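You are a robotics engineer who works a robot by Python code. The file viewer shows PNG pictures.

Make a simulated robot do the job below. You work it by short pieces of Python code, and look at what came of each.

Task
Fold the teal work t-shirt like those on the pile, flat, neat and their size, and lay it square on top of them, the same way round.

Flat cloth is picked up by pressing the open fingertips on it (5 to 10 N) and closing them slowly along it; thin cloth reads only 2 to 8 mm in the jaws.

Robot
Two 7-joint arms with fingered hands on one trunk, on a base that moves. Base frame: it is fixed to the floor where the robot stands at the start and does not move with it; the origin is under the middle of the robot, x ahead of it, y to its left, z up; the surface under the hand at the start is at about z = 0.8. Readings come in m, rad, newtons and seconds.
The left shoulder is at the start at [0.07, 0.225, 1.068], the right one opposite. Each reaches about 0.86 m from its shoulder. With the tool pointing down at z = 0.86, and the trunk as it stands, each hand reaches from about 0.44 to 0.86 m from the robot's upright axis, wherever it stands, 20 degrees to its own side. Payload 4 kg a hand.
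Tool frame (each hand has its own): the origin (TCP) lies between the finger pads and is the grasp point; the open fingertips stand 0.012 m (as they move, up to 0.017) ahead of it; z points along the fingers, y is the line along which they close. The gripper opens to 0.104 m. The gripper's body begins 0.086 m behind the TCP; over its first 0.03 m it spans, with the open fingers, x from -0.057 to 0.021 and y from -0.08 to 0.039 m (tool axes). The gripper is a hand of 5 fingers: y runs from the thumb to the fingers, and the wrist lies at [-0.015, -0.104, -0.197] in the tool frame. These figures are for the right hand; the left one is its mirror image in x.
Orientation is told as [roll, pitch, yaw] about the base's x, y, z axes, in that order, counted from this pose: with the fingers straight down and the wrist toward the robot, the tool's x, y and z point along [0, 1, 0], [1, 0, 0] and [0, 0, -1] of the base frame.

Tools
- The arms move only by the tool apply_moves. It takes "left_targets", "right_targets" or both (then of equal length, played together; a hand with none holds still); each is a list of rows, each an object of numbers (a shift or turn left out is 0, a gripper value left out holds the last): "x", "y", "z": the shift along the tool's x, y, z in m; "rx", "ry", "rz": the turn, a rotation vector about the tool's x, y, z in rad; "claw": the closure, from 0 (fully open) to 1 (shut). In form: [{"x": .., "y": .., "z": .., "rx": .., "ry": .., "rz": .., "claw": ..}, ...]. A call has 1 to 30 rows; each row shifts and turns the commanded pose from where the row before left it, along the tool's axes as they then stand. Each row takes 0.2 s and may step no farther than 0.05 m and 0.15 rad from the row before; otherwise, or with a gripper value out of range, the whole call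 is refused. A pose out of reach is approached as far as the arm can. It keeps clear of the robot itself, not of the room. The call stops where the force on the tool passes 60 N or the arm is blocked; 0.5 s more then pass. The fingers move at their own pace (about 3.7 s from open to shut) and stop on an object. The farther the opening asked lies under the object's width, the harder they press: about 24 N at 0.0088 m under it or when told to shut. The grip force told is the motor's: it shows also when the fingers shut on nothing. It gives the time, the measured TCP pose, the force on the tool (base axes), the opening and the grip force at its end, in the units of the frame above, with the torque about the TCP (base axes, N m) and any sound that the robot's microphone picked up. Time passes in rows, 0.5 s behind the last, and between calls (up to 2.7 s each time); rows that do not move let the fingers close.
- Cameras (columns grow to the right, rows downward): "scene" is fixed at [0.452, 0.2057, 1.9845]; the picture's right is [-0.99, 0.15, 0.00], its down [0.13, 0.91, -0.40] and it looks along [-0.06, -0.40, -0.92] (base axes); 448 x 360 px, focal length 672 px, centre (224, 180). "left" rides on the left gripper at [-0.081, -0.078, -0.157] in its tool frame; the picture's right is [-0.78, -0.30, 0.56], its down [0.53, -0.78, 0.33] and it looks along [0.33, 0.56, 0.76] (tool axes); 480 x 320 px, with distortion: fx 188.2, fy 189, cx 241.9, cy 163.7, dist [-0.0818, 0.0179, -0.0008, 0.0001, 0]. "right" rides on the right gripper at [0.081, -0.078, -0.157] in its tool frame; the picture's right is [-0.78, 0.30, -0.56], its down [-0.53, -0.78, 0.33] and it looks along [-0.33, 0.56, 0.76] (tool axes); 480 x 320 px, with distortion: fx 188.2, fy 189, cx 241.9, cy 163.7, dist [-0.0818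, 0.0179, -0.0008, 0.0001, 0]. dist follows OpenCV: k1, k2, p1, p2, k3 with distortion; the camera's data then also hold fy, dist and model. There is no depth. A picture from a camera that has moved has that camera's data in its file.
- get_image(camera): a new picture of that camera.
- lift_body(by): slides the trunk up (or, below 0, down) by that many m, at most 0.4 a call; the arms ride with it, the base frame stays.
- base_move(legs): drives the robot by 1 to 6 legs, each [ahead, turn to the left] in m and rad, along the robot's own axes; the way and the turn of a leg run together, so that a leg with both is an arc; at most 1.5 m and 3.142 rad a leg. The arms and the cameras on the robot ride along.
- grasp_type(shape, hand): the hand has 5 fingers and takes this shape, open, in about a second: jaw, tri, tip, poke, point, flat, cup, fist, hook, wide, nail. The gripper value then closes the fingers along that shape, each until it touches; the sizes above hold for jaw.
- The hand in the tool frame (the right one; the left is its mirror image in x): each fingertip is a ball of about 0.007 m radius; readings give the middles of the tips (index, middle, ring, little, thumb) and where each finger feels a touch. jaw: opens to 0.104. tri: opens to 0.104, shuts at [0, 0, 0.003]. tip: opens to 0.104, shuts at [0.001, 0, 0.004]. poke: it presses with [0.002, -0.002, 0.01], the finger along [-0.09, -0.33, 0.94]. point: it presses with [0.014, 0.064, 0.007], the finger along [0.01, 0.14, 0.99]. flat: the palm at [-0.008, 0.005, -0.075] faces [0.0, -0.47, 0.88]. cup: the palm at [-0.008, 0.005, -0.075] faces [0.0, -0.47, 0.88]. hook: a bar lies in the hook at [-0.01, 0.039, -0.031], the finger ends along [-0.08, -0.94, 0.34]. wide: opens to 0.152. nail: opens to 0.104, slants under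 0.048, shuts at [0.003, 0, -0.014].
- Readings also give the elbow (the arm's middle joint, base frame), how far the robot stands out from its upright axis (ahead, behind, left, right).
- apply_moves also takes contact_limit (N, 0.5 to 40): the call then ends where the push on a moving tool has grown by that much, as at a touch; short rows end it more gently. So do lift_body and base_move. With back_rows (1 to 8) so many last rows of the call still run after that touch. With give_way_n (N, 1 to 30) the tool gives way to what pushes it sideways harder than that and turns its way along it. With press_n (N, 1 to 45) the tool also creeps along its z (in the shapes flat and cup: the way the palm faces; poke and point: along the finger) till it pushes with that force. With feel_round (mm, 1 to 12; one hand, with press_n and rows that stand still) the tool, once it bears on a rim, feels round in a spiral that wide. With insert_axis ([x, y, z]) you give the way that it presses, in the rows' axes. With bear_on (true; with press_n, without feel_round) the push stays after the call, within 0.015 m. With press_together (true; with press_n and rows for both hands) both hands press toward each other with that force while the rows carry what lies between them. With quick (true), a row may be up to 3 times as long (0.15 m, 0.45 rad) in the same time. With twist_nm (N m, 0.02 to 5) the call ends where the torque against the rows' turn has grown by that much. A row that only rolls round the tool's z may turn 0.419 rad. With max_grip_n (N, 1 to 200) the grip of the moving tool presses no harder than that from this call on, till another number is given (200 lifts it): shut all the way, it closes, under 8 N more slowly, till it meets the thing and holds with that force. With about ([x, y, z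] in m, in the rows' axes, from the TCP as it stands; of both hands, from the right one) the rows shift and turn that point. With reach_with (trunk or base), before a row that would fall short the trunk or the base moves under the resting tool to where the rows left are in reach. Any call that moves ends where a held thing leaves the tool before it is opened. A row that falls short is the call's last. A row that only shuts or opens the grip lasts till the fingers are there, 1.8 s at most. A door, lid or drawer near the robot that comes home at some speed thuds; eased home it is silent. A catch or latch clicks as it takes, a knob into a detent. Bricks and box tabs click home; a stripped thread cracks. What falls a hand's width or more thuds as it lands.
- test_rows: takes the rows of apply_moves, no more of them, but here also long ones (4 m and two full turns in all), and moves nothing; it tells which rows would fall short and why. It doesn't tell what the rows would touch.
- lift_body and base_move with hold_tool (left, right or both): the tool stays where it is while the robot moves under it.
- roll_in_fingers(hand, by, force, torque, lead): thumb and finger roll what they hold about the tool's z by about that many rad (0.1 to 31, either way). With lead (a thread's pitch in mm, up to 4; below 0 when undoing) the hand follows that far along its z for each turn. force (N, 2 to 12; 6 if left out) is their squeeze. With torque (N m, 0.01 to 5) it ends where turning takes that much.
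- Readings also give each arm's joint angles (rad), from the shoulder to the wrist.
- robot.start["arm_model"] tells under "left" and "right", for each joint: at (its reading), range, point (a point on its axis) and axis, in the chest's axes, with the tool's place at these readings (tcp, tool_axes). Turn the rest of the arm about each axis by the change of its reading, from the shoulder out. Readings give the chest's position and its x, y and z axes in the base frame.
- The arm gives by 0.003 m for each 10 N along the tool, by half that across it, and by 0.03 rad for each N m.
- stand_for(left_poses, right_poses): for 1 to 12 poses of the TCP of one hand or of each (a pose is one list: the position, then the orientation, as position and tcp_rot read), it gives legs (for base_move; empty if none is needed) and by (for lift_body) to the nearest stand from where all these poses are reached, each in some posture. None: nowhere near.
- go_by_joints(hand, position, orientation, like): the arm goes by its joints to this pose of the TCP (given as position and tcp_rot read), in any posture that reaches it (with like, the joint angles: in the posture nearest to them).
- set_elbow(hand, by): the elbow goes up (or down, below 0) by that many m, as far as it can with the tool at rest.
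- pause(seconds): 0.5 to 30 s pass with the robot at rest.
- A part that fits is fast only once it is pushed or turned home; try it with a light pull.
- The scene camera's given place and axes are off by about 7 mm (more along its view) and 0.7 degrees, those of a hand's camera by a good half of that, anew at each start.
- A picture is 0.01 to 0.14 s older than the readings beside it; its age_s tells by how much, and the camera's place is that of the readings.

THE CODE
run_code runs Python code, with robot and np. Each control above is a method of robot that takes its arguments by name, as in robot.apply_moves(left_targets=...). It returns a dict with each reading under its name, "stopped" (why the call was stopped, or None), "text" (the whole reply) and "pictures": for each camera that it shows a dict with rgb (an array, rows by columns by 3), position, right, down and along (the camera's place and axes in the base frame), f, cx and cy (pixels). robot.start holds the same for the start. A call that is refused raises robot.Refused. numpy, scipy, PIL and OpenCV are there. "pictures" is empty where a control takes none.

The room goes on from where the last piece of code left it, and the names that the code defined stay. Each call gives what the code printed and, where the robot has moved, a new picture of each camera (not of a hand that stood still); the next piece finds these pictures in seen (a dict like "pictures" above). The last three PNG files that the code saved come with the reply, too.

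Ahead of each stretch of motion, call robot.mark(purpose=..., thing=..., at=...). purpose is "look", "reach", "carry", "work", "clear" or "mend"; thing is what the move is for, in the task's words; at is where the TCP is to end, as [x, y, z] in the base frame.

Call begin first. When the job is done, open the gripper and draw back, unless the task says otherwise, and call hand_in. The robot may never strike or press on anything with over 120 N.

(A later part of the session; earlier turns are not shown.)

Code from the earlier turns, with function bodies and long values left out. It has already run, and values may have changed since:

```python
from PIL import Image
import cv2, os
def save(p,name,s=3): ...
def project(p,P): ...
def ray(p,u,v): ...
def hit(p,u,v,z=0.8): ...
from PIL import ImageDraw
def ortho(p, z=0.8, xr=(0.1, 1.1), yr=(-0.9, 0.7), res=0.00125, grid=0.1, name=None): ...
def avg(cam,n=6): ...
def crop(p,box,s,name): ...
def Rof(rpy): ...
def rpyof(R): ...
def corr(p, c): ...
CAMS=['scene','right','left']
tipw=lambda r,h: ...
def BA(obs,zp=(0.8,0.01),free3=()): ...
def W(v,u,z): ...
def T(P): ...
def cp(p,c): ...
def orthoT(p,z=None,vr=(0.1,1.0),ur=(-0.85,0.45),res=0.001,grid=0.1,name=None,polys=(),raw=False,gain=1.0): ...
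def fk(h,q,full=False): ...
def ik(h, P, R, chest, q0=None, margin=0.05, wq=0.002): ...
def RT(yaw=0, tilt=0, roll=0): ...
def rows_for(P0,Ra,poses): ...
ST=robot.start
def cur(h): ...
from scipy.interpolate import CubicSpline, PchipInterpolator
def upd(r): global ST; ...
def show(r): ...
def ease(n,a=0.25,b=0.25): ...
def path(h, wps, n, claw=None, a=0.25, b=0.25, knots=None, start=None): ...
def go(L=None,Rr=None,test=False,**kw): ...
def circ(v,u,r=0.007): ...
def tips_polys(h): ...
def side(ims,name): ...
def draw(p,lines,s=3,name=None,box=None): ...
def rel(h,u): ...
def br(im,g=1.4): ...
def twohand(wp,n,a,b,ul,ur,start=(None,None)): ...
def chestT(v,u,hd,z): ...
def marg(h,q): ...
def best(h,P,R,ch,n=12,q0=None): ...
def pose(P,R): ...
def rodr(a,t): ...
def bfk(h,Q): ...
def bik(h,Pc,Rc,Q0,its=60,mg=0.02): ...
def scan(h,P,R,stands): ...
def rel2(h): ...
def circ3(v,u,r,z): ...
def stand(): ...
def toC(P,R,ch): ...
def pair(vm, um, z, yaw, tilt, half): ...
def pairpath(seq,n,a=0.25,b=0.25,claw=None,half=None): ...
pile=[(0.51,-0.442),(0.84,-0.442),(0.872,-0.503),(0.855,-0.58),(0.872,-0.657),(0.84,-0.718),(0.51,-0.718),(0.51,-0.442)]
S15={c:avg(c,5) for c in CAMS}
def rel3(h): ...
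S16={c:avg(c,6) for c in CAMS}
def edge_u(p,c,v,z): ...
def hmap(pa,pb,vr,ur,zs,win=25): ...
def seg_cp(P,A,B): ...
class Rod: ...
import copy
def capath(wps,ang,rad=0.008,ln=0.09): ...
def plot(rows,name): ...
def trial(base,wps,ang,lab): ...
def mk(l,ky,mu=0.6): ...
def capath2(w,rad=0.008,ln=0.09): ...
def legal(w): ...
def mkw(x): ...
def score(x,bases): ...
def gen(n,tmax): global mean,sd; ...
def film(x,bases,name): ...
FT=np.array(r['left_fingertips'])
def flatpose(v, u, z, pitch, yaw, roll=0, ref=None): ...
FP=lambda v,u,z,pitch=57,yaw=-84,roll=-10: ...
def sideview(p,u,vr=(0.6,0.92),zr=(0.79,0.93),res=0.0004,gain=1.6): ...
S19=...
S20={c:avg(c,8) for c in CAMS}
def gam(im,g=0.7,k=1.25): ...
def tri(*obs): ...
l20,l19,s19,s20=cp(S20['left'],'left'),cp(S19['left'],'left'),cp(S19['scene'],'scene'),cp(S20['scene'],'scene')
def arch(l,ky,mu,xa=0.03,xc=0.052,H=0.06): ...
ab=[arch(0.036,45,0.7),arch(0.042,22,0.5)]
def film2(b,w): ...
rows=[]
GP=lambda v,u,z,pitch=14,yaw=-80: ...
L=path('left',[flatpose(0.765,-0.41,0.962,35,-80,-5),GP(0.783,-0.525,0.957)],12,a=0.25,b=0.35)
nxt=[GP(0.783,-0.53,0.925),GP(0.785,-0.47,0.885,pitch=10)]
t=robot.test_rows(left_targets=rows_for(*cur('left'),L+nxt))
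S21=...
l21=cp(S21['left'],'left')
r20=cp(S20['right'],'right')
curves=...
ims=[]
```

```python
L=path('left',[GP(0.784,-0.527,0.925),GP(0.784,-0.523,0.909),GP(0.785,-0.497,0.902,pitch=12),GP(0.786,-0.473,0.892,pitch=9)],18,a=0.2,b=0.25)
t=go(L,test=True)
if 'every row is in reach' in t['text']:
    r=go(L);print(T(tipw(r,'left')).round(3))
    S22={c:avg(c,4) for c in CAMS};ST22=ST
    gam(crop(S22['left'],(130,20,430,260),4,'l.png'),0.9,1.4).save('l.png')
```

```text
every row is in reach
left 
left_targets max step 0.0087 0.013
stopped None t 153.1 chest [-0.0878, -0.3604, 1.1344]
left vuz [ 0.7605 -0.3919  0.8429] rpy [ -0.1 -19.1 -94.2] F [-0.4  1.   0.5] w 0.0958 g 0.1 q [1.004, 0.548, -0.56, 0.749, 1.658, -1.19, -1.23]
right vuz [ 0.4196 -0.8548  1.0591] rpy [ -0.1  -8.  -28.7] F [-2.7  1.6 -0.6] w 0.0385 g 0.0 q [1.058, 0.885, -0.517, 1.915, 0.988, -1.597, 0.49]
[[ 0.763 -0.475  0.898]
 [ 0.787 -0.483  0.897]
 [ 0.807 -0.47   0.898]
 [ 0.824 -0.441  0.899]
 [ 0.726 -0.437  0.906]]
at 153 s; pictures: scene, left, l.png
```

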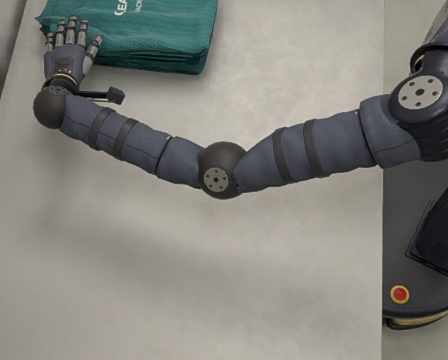

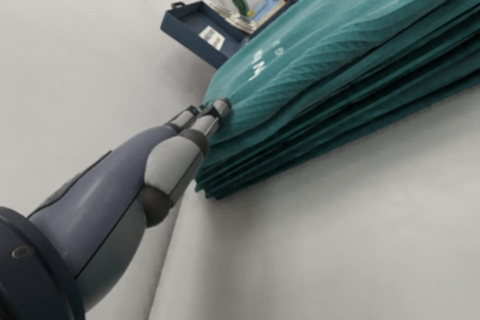

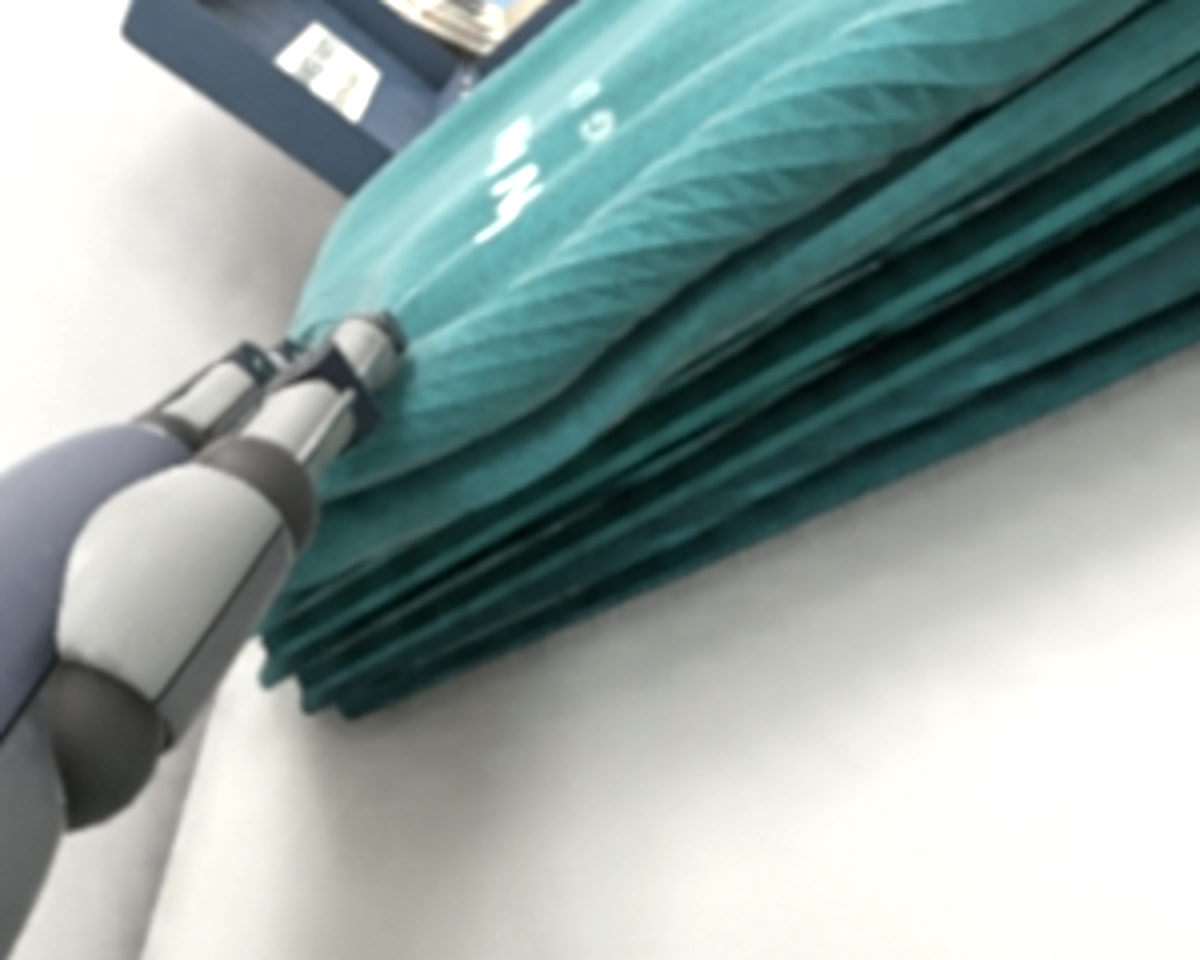

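```python
side([gam(crop(S22['scene'],(25,0,175,90),6,'t1.png'),0.9,1.4),orthoT(cp(S22['right'],'right'),z=0.88,vr=(0.48,0.91),ur=(-0.78,-0.40),res=0.0008,grid=0.05,gain=1.3,polys=[pile])],'t1.png')
pl=cp(S22['left'],'left');print(T(pl['position']).round(3))
side([sideview(pl,-0.44,vr=(0.55,0.88),res=0.0003)],'t2.png')
```

```text
[ 0.657 -0.286  0.959]
at 153 s; pictures: t1.png, t2.png
```

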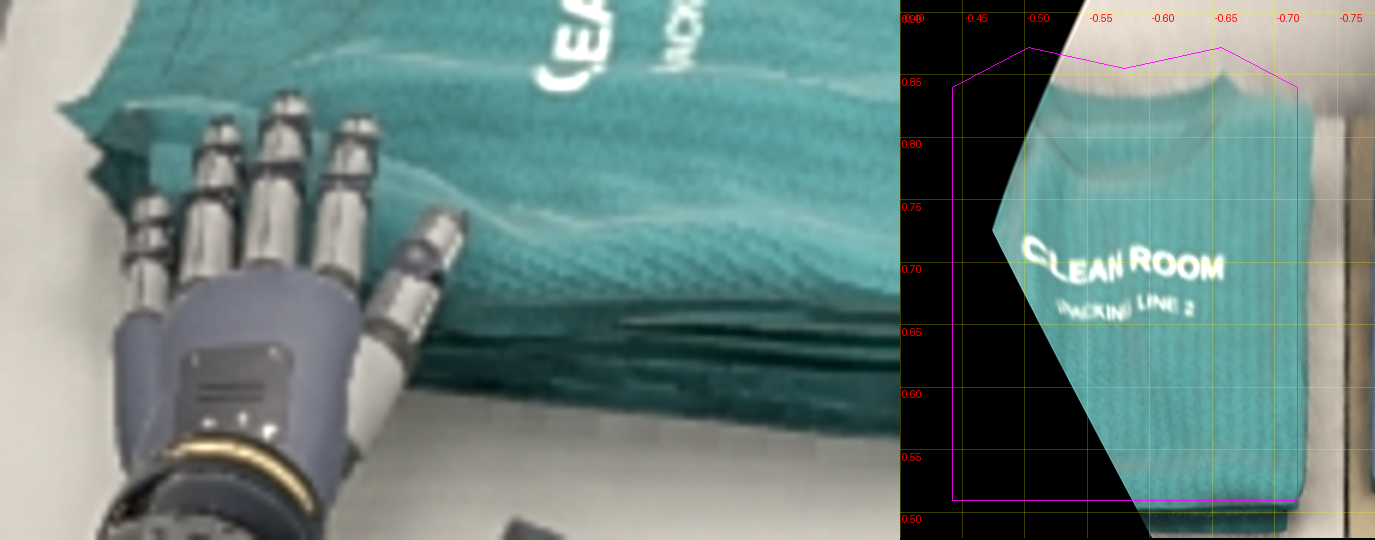

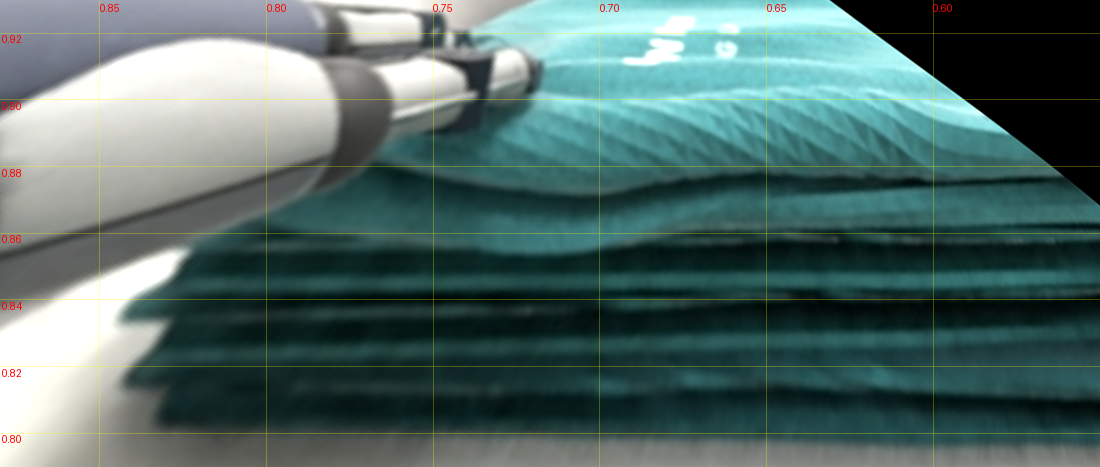

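```python
L=path('left',[GP(0.786,-0.473,0.879,pitch=4)],5,a=0.3,b=0.4)
r=go(L,contact_limit=8)
r=upd(robot.apply_moves(left_targets=[{}]*10,press_n=6));show(r);print(T(tipw(r,'left')).round(3),[k for k in r if 'touch' in k])
S23={'left':robot.get_image(camera='left')['pictures']['left']}
tp=T(tipw(r,'left')[:3].mean(0))
L=path('left',[GP(0.786,-0.472,tp[2]+0.02,pitch=5),GP(0.775,-0.455,0.955,pitch=14)],8,a=0.3,b=0.35)
t=go(L,test=True)
if 'every row is in reach' in t['text']:
    r=go(L)
    S24={c:avg(c,5) for c in CAMS};ST24=ST
    gam(crop(S24['left'],(150,0,480,240),4,'l.png'),0.9,1.4).save('l.png')
    side([sideview(cp(s['left'],'left'),-0.44,vr=(0.53,0.88),res=0.00045) for s in (S23,S24)],'t2.png')
```

```text
stopped None t 154.7 chest [-0.088, -0.3603, 1.1344]
left vuz [ 0.762  -0.3954  0.8238] rpy [  0.2 -24.3 -93.8] F [0.1 3.7 1.2] w 0.0958 g 0.1 q [0.956, 0.52, -0.494, 0.688, 1.723, -1.161, -1.354]
right vuz [ 0.4194 -0.8547  1.0593] rpy [ -0.1  -8.  -28.7] F [-2.7  1.6 -0.2] w 0.0385 g 0.0 q [1.058, 0.885, -0.517, 1.915, 0.988, -1.597, 0.49]
stopped None t 157.1 chest [-0.0883, -0.3603, 1.1344]
left vuz [ 0.762  -0.3953  0.8145] rpy [  0.3 -24.6 -93.9] F [0.7 3.6 3.5] w 0.0 g 0.1 q [0.953, 0.508, -0.485, 0.653, 1.728, -1.159, -1.393]
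right vuz [ 0.4191 -0.8549  1.0593] rpy [ -0.1  -8.  -28.7] F [-2.7  1.3 -0.2] w 0.0385 g 0.1 q [1.058, 0.885, -0.517, 1.915, 0.988, -1.597, 0.49]
[[ 0.763 -0.474  0.877]
 [ 0.788 -0.48   0.877]
 [ 0.809 -0.467  0.878]
 [ 0.824 -0.439  0.875]
 [ 0.727 -0.434  0.881]] []
every row is in reach
left 
left_targets max step 0.0196 0.039
stopped None t 159.3 chest [-0.0879, -0.3604, 1.1344]
left vuz [ 0.7495 -0.3689  0.9124] rpy [  0.  -13.7 -93.9] F [ 0.4  0.7 -1.9] w 0.0 g 0.1 q [1.063, 0.648, -0.579, 0.955, 1.573, -1.304, -0.993]
right vuz [ 0.4195 -0.8549  1.0592] rpy [ -0.1  -8.  -28.7] F [-2.6  0.6 -1.1] w 0.0385 g 0.2 q [1.058, 0.885, -0.517, 1.915, 0.988, -1.597, 0.49]
at 159 s; pictures: scene, left, l.png, t2.png
```

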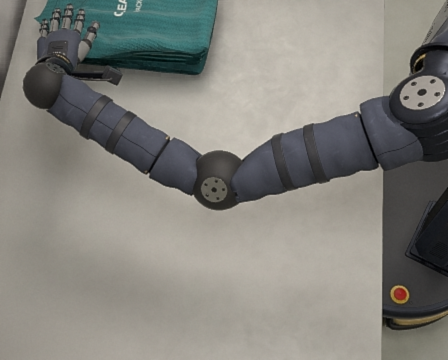

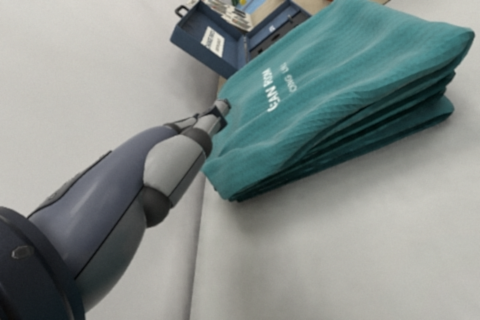

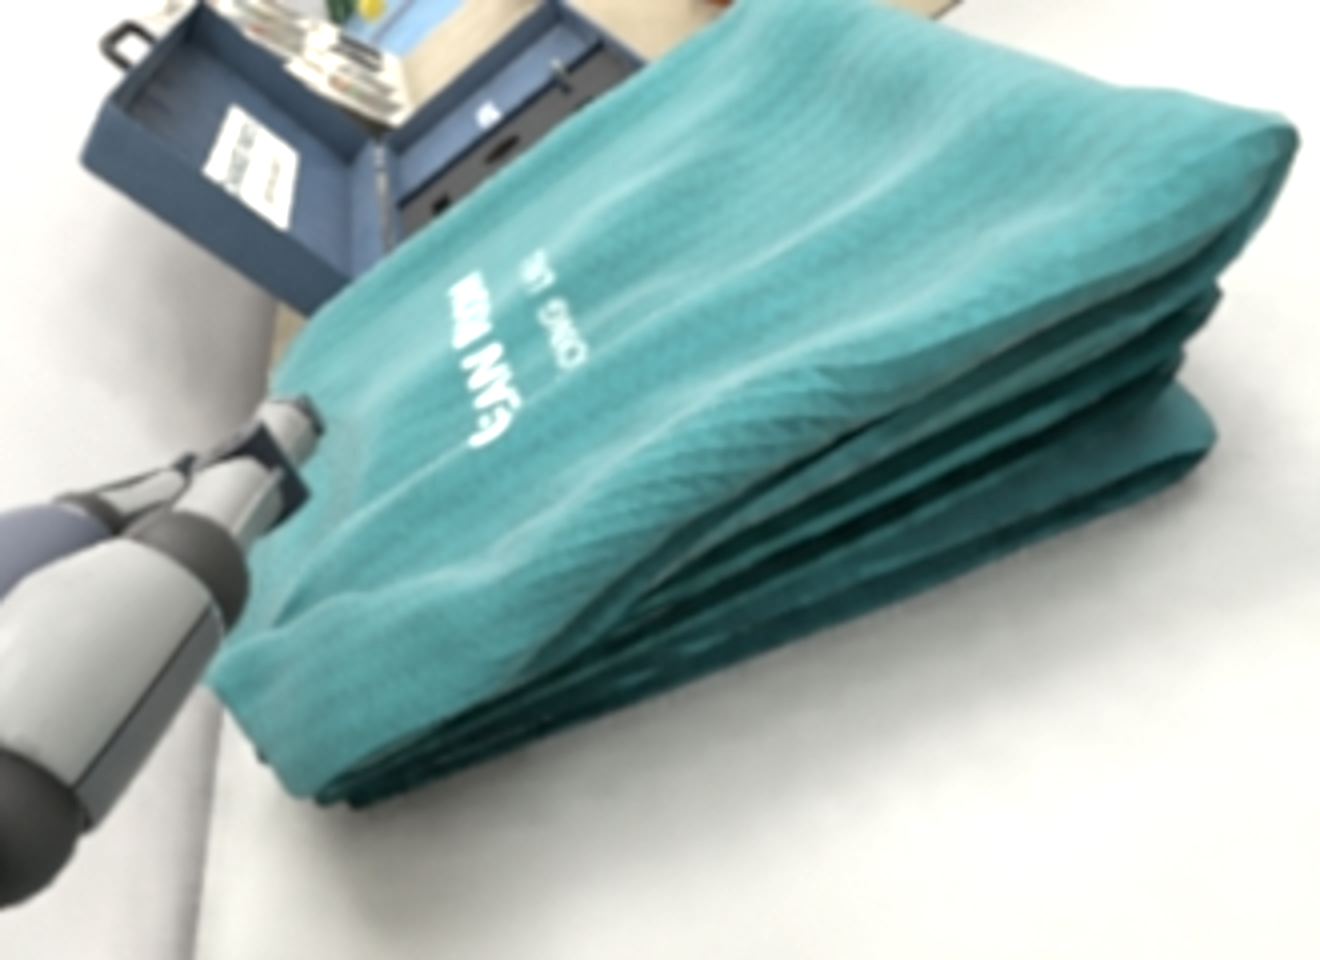

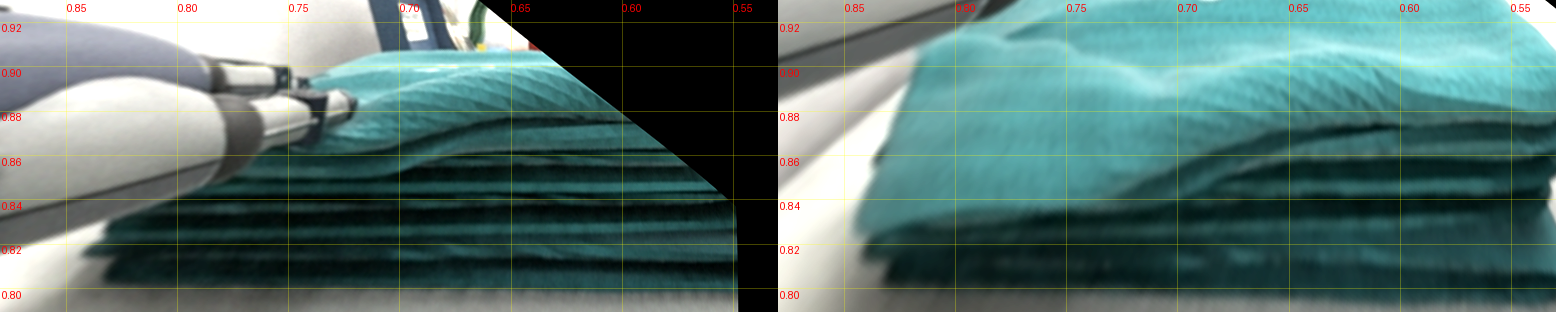

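```python
L=path('left',[flatpose(0.665,-0.41,1.0,30,-42,0)],9,a=0.3,b=0.4)
t=go(L,test=True)
if 'every row is in reach' in t['text']:
    r=go(L)
    S25={c:avg(c,6) for c in CAMS};ST25=ST
    side([orthoT(cp(S25[c],c),z=0.872,vr=(0.46,0.94),ur=(-0.78,-0.35),res=0.0008,grid=0.05,gain=1.3,polys=[pile]) for c in CAMS],'t1.png')
    print(T(cp(S25['left'],'left')['position']).round(3))
    gam(crop(S25['left'],(180,0,480,240),4,'l.png'),0.9,1.4).save('l.png')
```

```text
every row is in reach
left 
left_targets max step 0.0307 0.122
stopped None t 161.6 chest [-0.0878, -0.3604, 1.1348]
left vuz [ 0.5866 -0.3522  0.9853] rpy [  0.1   1.7 -56.1] F [ 0.4  1.1 -0.9] w 0.0 g 0.0 q [1.011, 0.96, -0.686, 1.993, 1.134, -1.517, 0.459]
right vuz [ 0.4196 -0.8549  1.0592] rpy [ -0.1  -8.  -28.7] F [-0.1  0.2  0.7] w 0.0385 g 0.0 q [1.056, 0.887, -0.517, 1.915, 0.988, -1.595, 0.49]
[ 0.476 -0.366  1.137]
at 162 s; pictures: scene, left, t1.png, l.png
```

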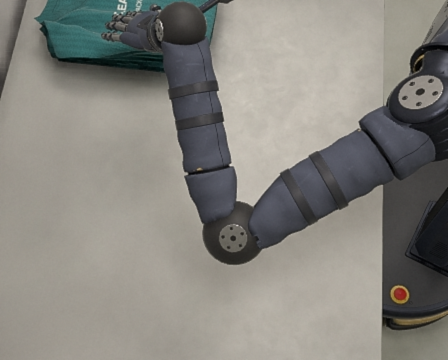

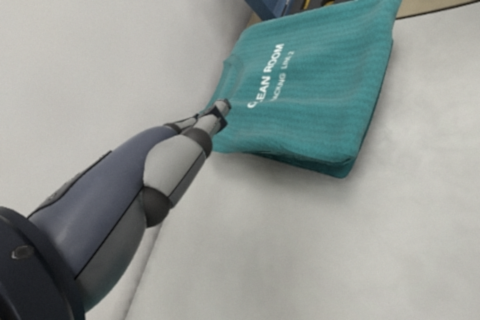

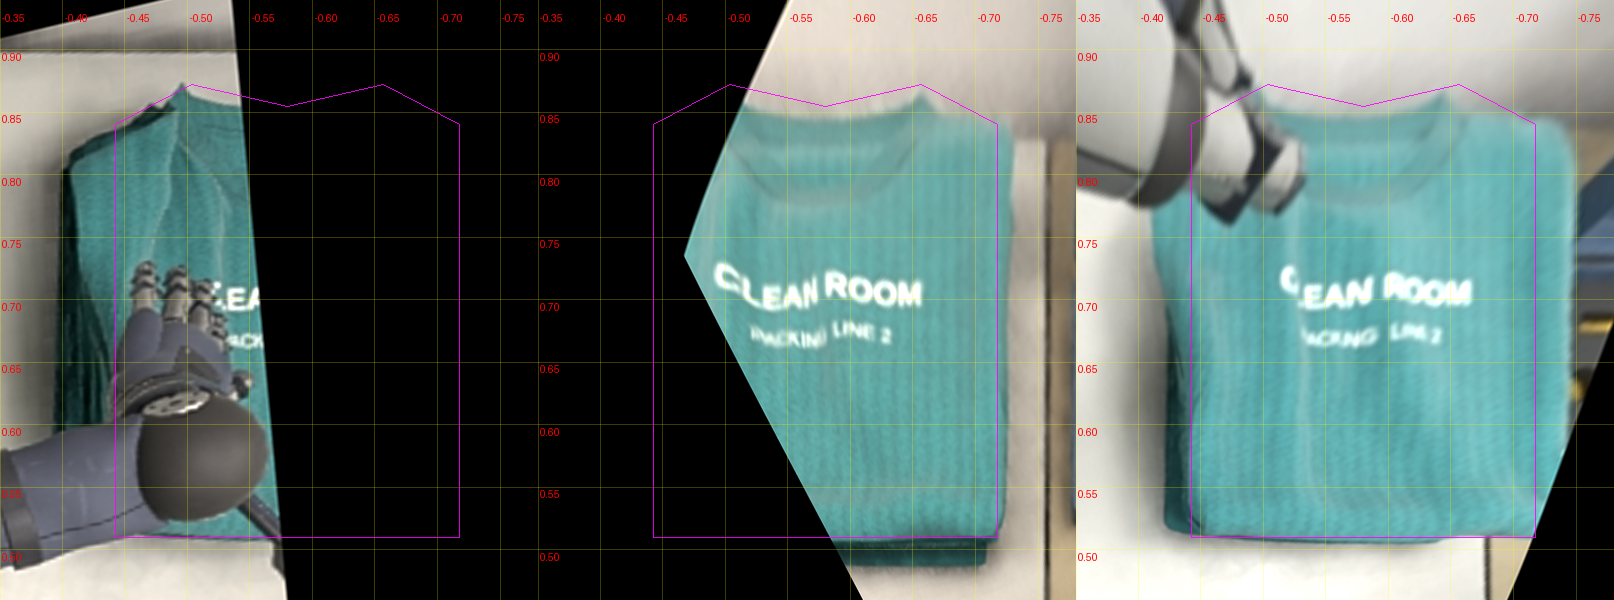

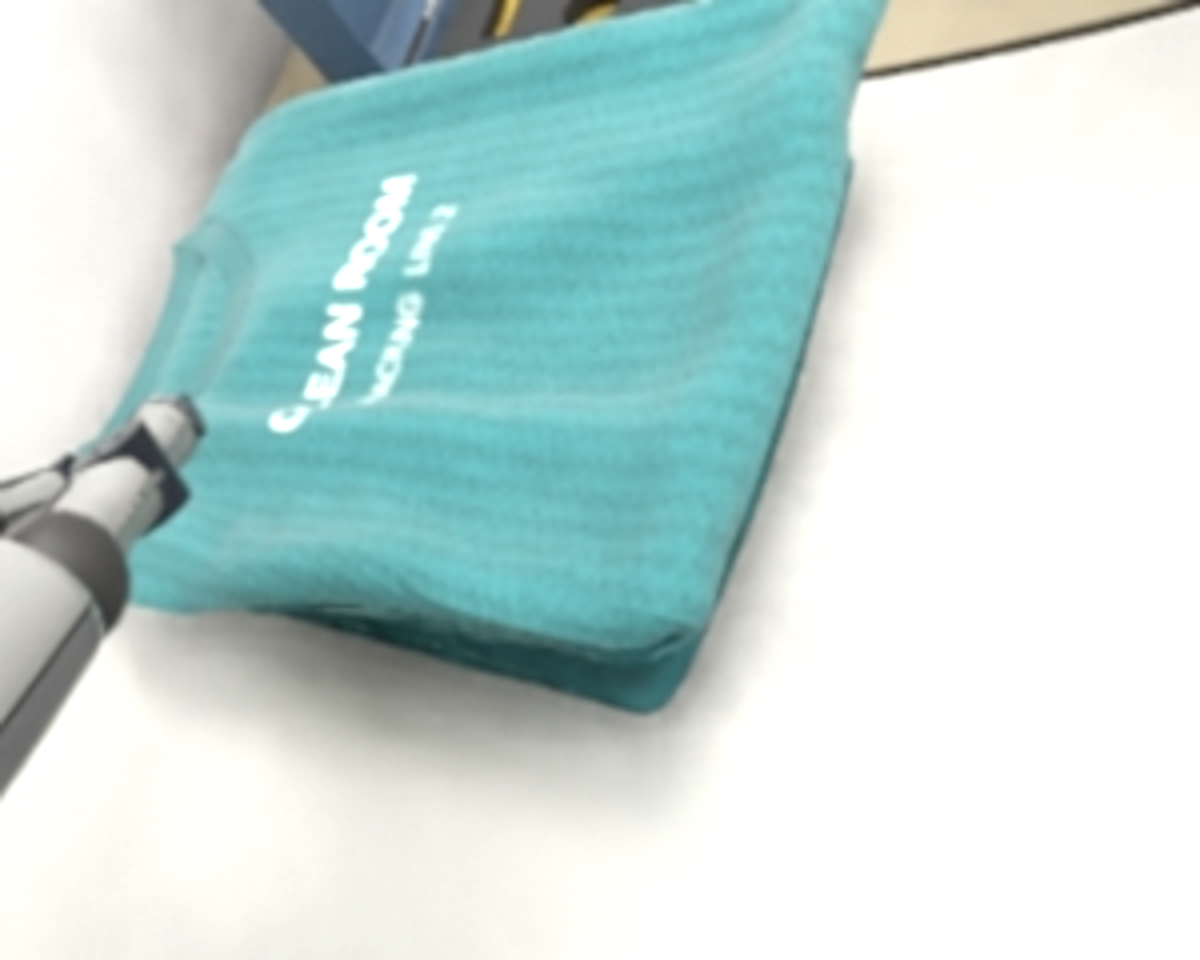

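```python
NP=lambda v,u,z,pitch=70:flatpose(v,u,z,pitch,-87,-9)
L1=path('left',[flatpose(0.74,-0.365,0.94,52,-68,-5),NP(0.782,-0.368,0.875),NP(0.785,-0.385,0.861)],14,a=0.25,b=0.3)
L2=path('left',[NP(0.785,-0.40,0.861),NP(0.785,-0.42,0.869),NP(0.785,-0.433,0.877)],12,a=0.2,b=0.3,start=L1[-1][:2])
print([T(P+FT@R_.T)[1].round(3).tolist() for P,R_,_ in L1[::2]])
t=go(L1+L2,test=True)
if 'every row is in reach' in t['text']:
    r=go(L1+L2);print(T(tipw(r,'left')).round(3))
    S26={c:avg(c,3) for c in CAMS}
    side([gam(crop(S26['left'],(60,0,360,200),3,'l.png'),0.9,1.4),gam(crop(S26['scene'],(0,0,150,120),4,'l.png'),0.9,1.4)],'l.png')
```

```text
[[0.671, -0.412, 0.996], [0.688, -0.397, 0.986], [0.714, -0.376, 0.965], [0.738, -0.368, 0.94], [0.765, -0.37, 0.91], [0.784, -0.37, 0.874], [0.787, -0.386, 0.855]]
every row is in reach
left 
left_targets max step 0.0245 0.115
stopped None t 167.2 chest [-0.0878, -0.3603, 1.1348]
left vuz [ 0.7582 -0.3515  0.9239] rpy [ 11.   41.1 -90.6] F [ 0.3  1.4 -0.5] w 0.0 g 0.0 q [1.47, 0.269, -1.086, 0.492, 0.963, -1.632, -0.897]
right vuz [ 0.4196 -0.8548  1.0592] rpy [ -0.1  -8.  -28.7] F [-0.4  0.5 -0.9] w 0.0385 g 0.0 q [1.056, 0.887, -0.517, 1.915, 0.988, -1.595, 0.49]
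[[ 0.763 -0.435  0.876]
 [ 0.786 -0.435  0.869]
 [ 0.806 -0.436  0.882]
 [ 0.825 -0.425  0.909]
 [ 0.727 -0.427  0.916]]
at 167 s; pictures: scene, left, l.png
```

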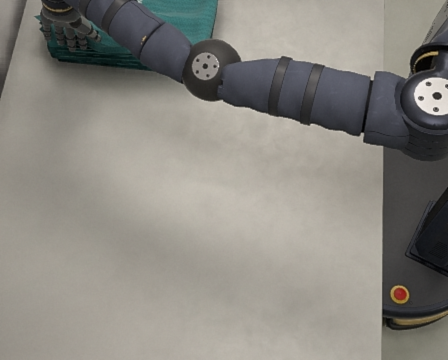

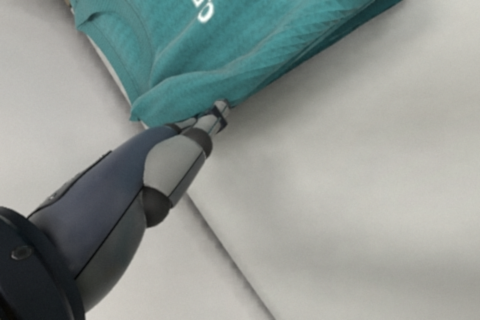

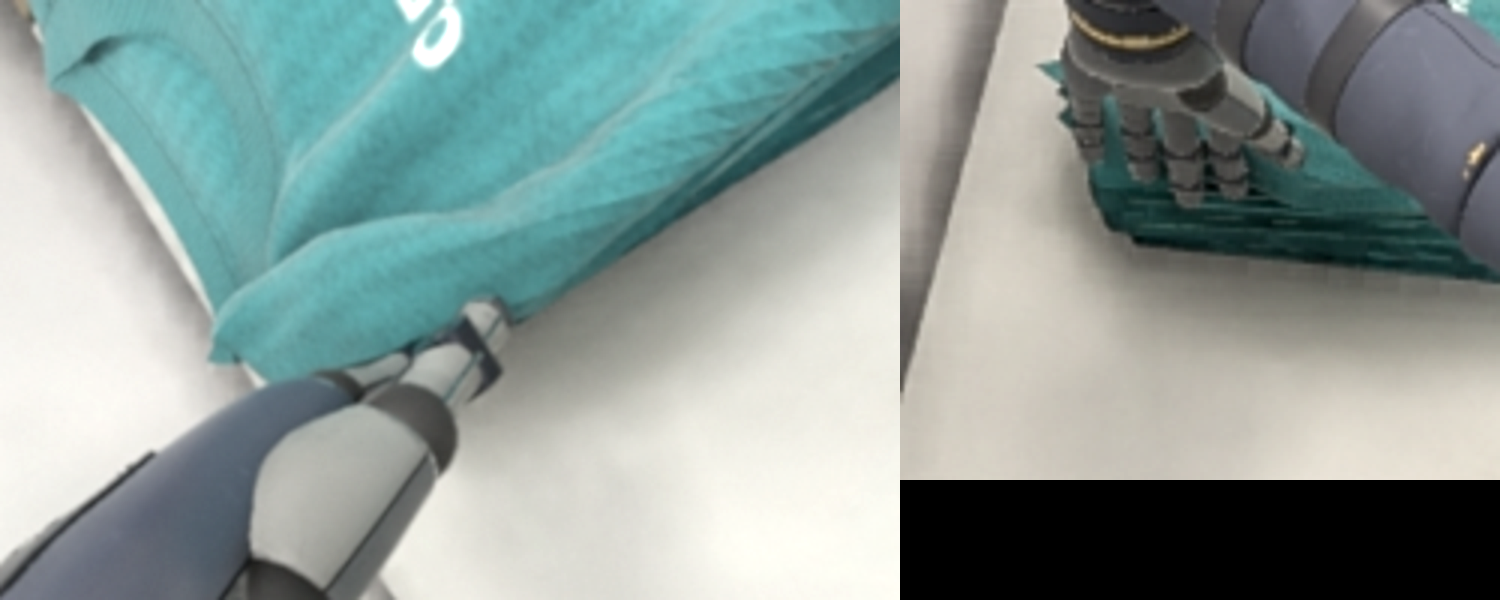

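```python
L1=path('left',[NP(0.784,-0.415,0.873),NP(0.78,-0.385,0.874)],7,a=0.4,b=0.0)
L2=path('left',[flatpose(0.735,-0.345,0.92,52,-74,-5),flatpose(0.64,-0.33,1.0,28,-52,0)],13,a=0.0,b=0.4,start=L1[-1][:2])
t=go(L1+L2,test=True)
if 'every row is in reach' in t['text']:
    r=go(L1+L2)
    S27={c:avg(c,6) for c in CAMS};ST27=ST
    side([orthoT(cp(S27[c],c),z=0.875,vr=(0.46,0.94),ur=(-0.78,-0.35),res=0.0008,grid=0.05,gain=1.3,polys=[pile]) for c in CAMS],'t1.png')
    print(T(cp(S27['left'],'left')['position']).round(3))
    side([gam(crop(S27['left'],(180,0,420,200),4,'l.png'),0.9,1.4),gam(crop(S27['scene'],(25,0,135,90),5,'l.png'),0.9,1.4)],'l.png')
```

```text
every row is in reach
left 
left_targets max step 0.0212 0.092
stopped None t 171.4 chest [-0.088, -0.3604, 1.1347]
left vuz [ 0.5728 -0.2608  0.9823] rpy [ -0.1  -0.1 -66. ] F [ 1.5  2.2 -0.8] w 0.0 g 0.0 q [0.792, 1.333, -0.541, 2.04, 1.471, -1.237, 0.11]
right vuz [ 0.4195 -0.8548  1.0592] rpy [ -0.1  -8.  -28.7] F [-0.8  1.2 -0.7] w 0.0385 g 0.1 q [1.058, 0.885, -0.517, 1.915, 0.988, -1.595, 0.49]
[ 0.459 -0.251  1.132]
at 171 s; pictures: scene, left, t1.png, l.png
```

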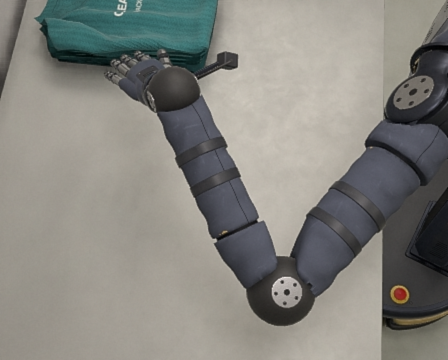

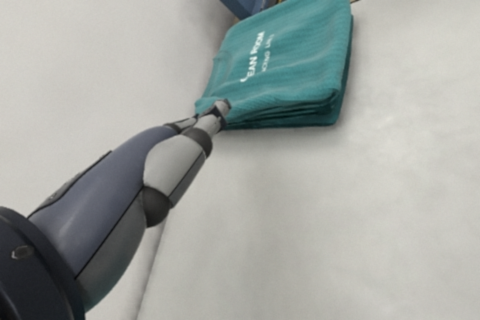

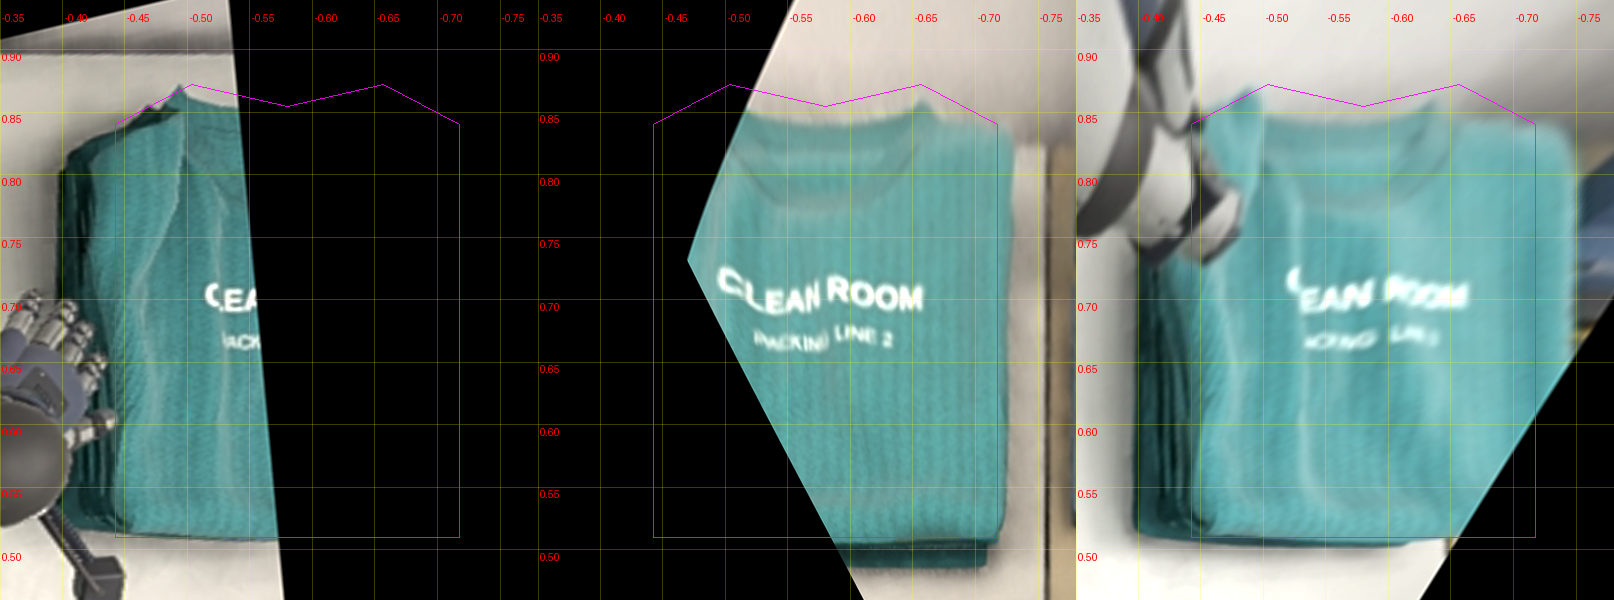

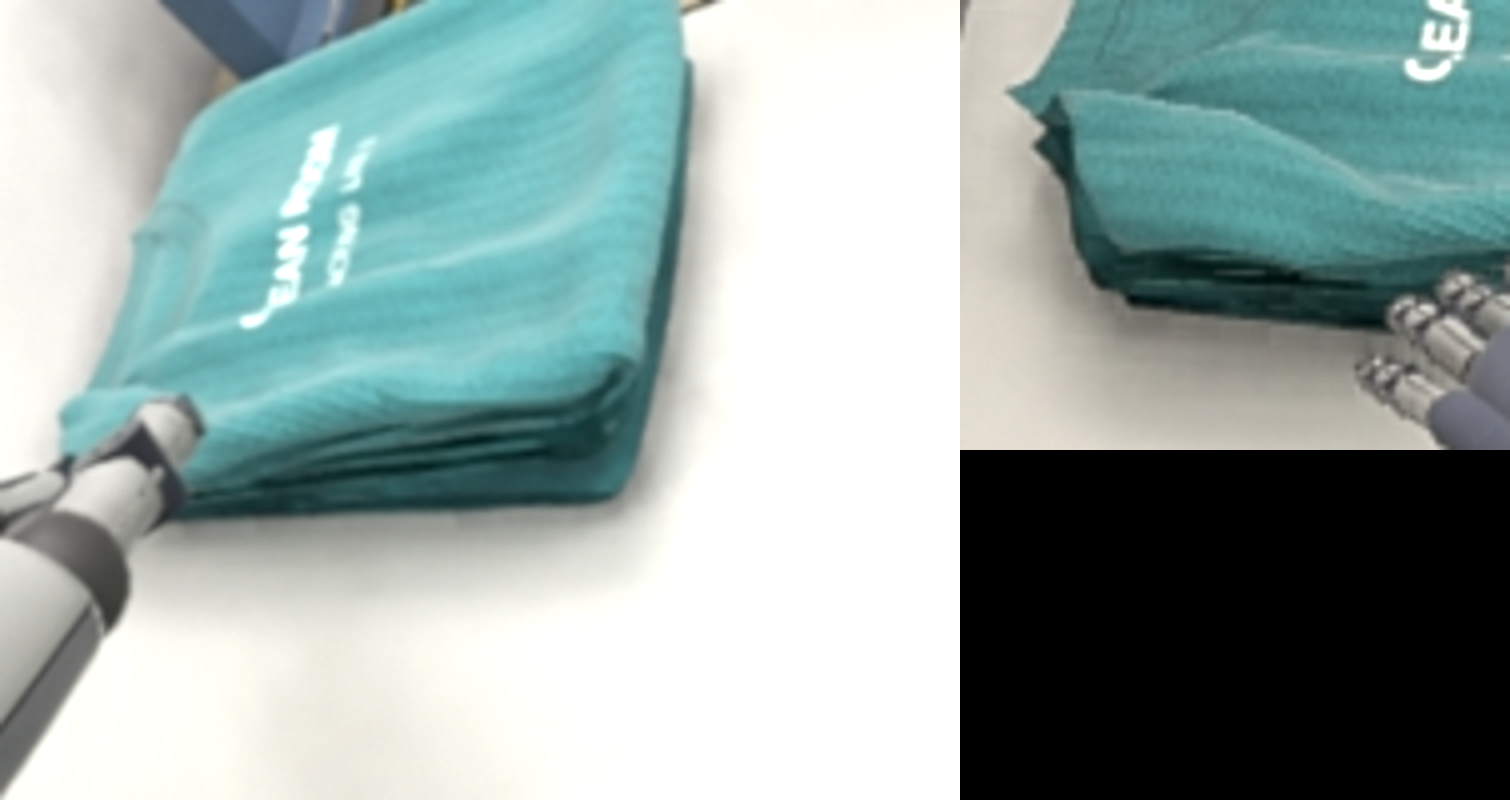

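```python
def cost(pa,pb,vr,ur,zs,win):
    sc=[]
    for z in zs:
        a=orthoT(pa,z=z,vr=vr,ur=ur,res=0.001,raw=True).astype(np.float32).mean(2);b=orthoT(pb,z=z,vr=vr,ur=ur,res=0.001,raw=True).astype(np.float32).mean(2)
        a=np.log(a+5);b=np.log(b+5)
        a=cv2.GaussianBlur(a,(0,0),1.2)-cv2.GaussianBlur(a,(0,0),6);b=cv2.GaussianBlur(b,(0,0),1.2)-cv2.GaussianBlur(b,(0,0),6)
        f=lambda x:cv2.blur(x,win)
        sc.append(f(a*b)/np.sqrt(f(a*a)*f(b*b)+1e-12))
    return np.array(sc)
zs=np.arange(0.862,0.912,0.002);vr=(0.5,0.87);ur=(-0.735,-0.42)
V={'l16':cp(S16['left'],'left'),'r16':cp(S16['right'],'right'),'l25':cp(S25['left'],'left'),'r27':cp(S27['right'],'right'),'l27':cp(S27['left'],'left')}
C=sum(cost(V[a],V[b],vr,ur,zs,(19,35)) for a,b in (('l16','r16'),('l25','r16'),('l16','r27'),('l16','l25'),('r16','r27')))/5
Hh=zs[C.argmax(0)];Qq=C.max(0)
usx=np.arange(-0.455,-0.72,-0.025);print('     ',usx.round(3))
for v in np.arange(0.83,0.51,-0.04):
    print(round(v,2),' '.join(f"{Hh[int((vr[1]-v)*1000),int((ur[1]-u)*1000)]:.3f}{'?' if Qq[int((vr[1]-v)*1000),int((ur[1]-u)*1000)]<0.4 else ' '}" for u in usx))
p23=cp(S23['left'],'left');print(T(p23['position']).round(3))
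a=sideview(p23,-0.70,vr=(0.5,0.88),zr=(0.85,0.93),res=0.0005)
def frontview(p,v,ur=(-0.76,-0.40),zr=(0.79,0.93),res=0.0005):
    us_=np.arange(ur[1],ur[0],-res);zz=np.arange(zr[1],zr[0],-res);Zg,Ug=np.meshgrid(zz,us_,indexing='ij')
    uv=project(p,W(np.full_like(Ug,v),Ug,Zg));im=br(Image.fromarray(cv2.remap(p['rgb'],(uv[...,0]-0.5).astype(np.float32),(uv[...,1]-0.5).astype(np.float32),cv2.INTER_CUBIC)),1.5);d=ImageDraw.Draw(im,'RGBA')
    for z in np.arange(0.8,zr[1],0.02): d.line([(0,(zr[1]-z)/res),(im.width,(zr[1]-z)/res)],fill=(255,255,0,70));d.text((2,(zr[1]-z)/res),f'{z:.2f}',fill='red')
    return im
side([a,frontview(cp(S15['right'],'right'),0.53)],'t1.png')
s27,l27,r27=cp(S27['scene'],'scene'),V['l27'],V['r27']
print('crest end',tri((s27,25+(1062-960)/5,95/5),(l27,180+66/4,402/4)))
for v in (0.56,0.62,0.68,0.72,0.76,0.80): print(v,'left edge by scene',[round(float(edge_u(s27,'scene',v,z)),3) for z in (0.865,0.875)])
```

```text
[-0.455 -0.48  -0.505 -0.53  -0.555 -0.58  -0.605 -0.63  -0.655 -0.68  -0.705]
0.83 0.862? 0.910? 0.894? 0.872  0.868  0.868  0.870  0.872  0.874  0.868  0.874 
0.79 0.864? 0.880? 0.864? 0.874  0.882  0.870  0.870  0.874  0.878  0.882  0.886 
0.75 0.882? 0.866? 0.866? 0.864? 0.880  0.884  0.882  0.878  0.878  0.880  0.888 
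0.71 0.868? 0.910? 0.892? 0.876  0.876  0.884  0.882  0.880  0.880  0.880  0.888 
0.67 0.874? 0.900  0.886? 0.878  0.876  0.880  0.884  0.880  0.878  0.880  0.886 
0.63 0.874? 0.900  0.900  0.890? 0.874  0.874  0.884  0.872  0.880  0.880  0.888 
0.59 0.876? 0.884  0.884  0.908? 0.872  0.872  0.876  0.882  0.882  0.882  0.874 
0.55 0.862? 0.884? 0.886? 0.876? 0.874  0.874? 0.874  0.880  0.882  0.884? 0.882?
[ 0.655 -0.28   0.918]
crest end (array([ 0.844, -0.483,  0.889]), [0.2, 0.1])
0.56 left edge by scene [-0.438, -0.432]
0.62 left edge by scene [-0.429, -0.43]
0.68 left edge by scene [-0.441, -0.433]
0.72 left edge by scene [-0.431, -0.424]
0.76 left edge by scene [-0.431, -0.425]
0.8 left edge by scene [-0.432, -0.424]
at 171 s; pictures: t1.png
```

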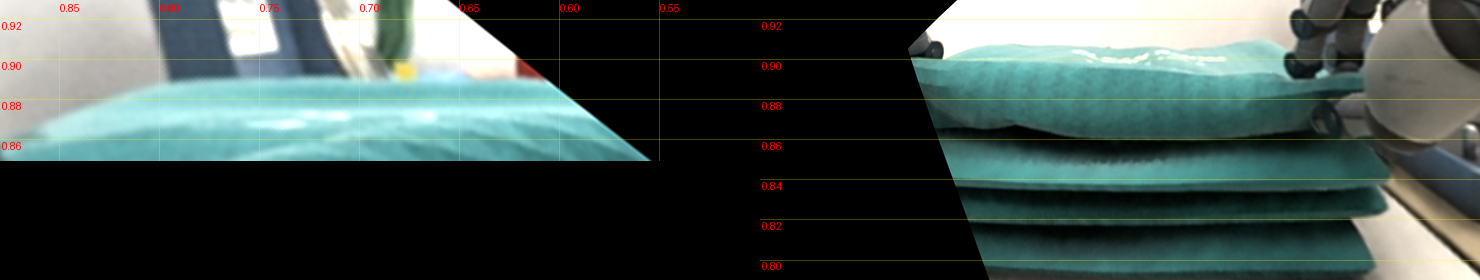

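```python
robot.mark(purpose='clear',thing='folded teal work t-shirt on the pile',at=W(0.50,-0.30,1.09).tolist())
L=path('left',[(W(0.50,-0.30,1.09),RT(-28,8))],10,claw=0.0)
Rr=path('right',[(W(0.42,-0.80,1.09),RT(-8,8))],10,claw=0.0)
t=go(L,Rr,test=True)
if 'every row is in reach' in t['text']:
    r=go(L,Rr)
    r=upd(robot.grasp_type(shape='jaw',hand='left'));show(r)
    S28={c:avg(c,5) for c in CAMS}
    side([orthoT(cp(S28[c],c),z=0.877,vr=(0.46,0.94),ur=(-0.78,-0.35),res=0.0008,grid=0.05,gain=1.3,polys=[pile]) for c in CAMS],'t1.png')
```

```text
every row is in reach
left 
left_targets max step 0.0181 0.059
right_targets max step 0.0084 0.016
stopped None t 173.9 chest [-0.0878, -0.3605, 1.1346]
left vuz [ 0.4999 -0.3001  1.0897] rpy [  0.1  -8.2 -42.2] F [ 1.1  2.4 -2.8] w 0.0 g 0.1 q [1.157, 1.168, -0.503, 2.384, 1.272, -1.723, 0.894]
right vuz [ 0.42   -0.8002  1.0896] rpy [  0.   -8.  -22.1] F [-2.8 -1.9 -3.4] w 0.1017 g 0.1 q [1.154, 0.803, -0.534, 1.965, 1.051, -1.688, 0.506]
stopped None t 174.8 chest [-0.0879, -0.3603, 1.1346]
left vuz [ 0.5    -0.3002  1.0895] rpy [  0.1  -8.1 -42.3] F [ 1.1  2.5 -2.9] w 0.0999 g 0.1 q [1.155, 1.168, -0.503, 2.384, 1.272, -1.721, 0.892]
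right vuz [ 0.42   -0.7998  1.0896] rpy [  0.   -8.  -22.2] F [-2.8 -1.6 -3.2] w 0.1017 g 0.0 q [1.154, 0.801, -0.536, 1.965, 1.049, -1.689, 0.508]
at 175 s; pictures: scene, right, left, t1.png
```

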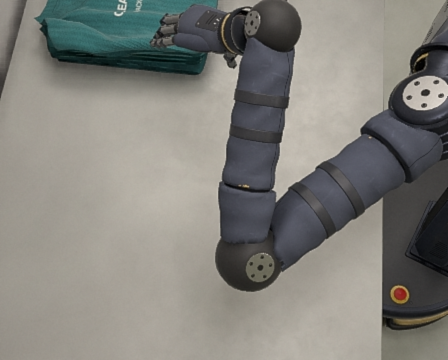

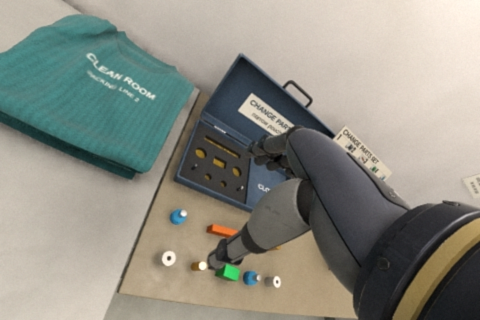

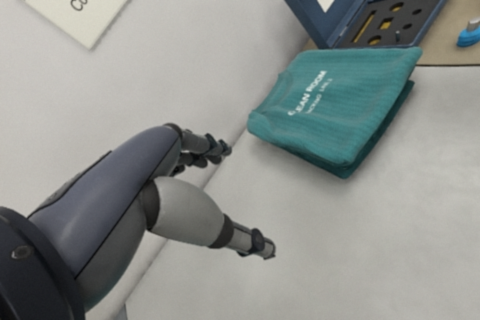

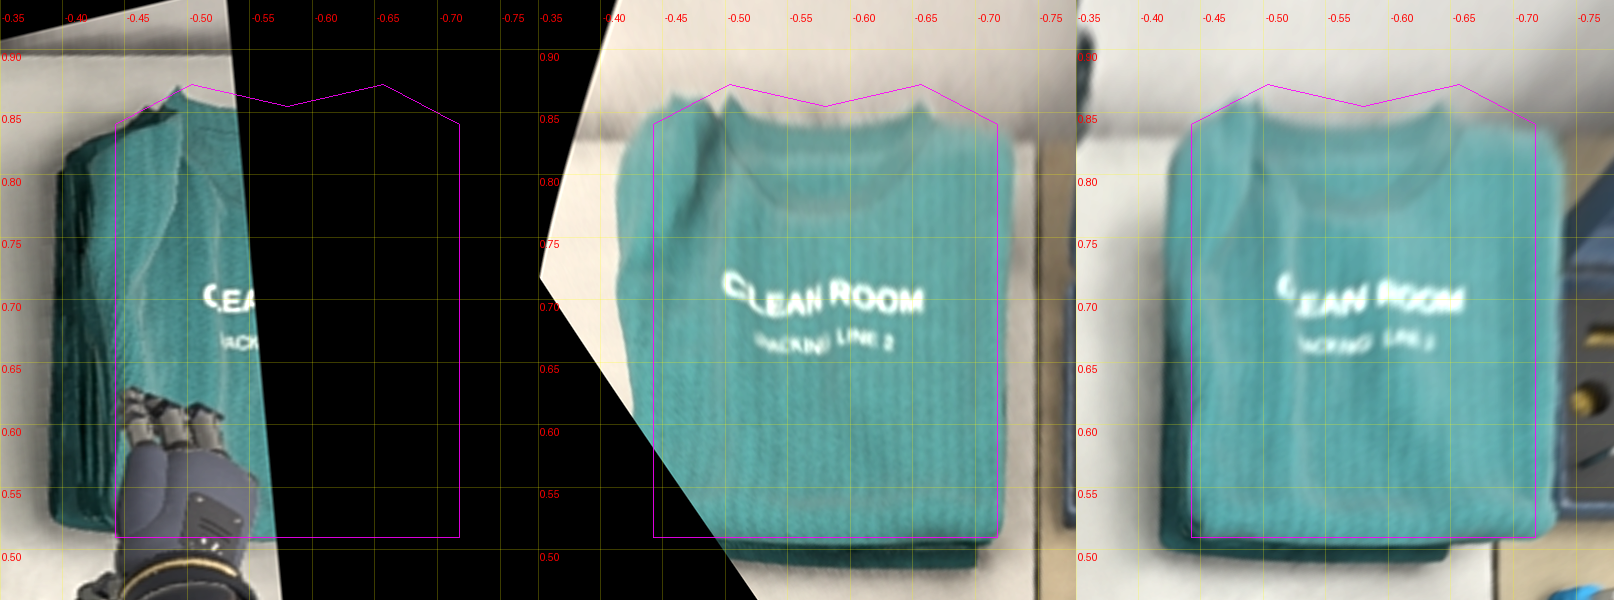

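Request:
hand_in()

```text
Handed in.
```

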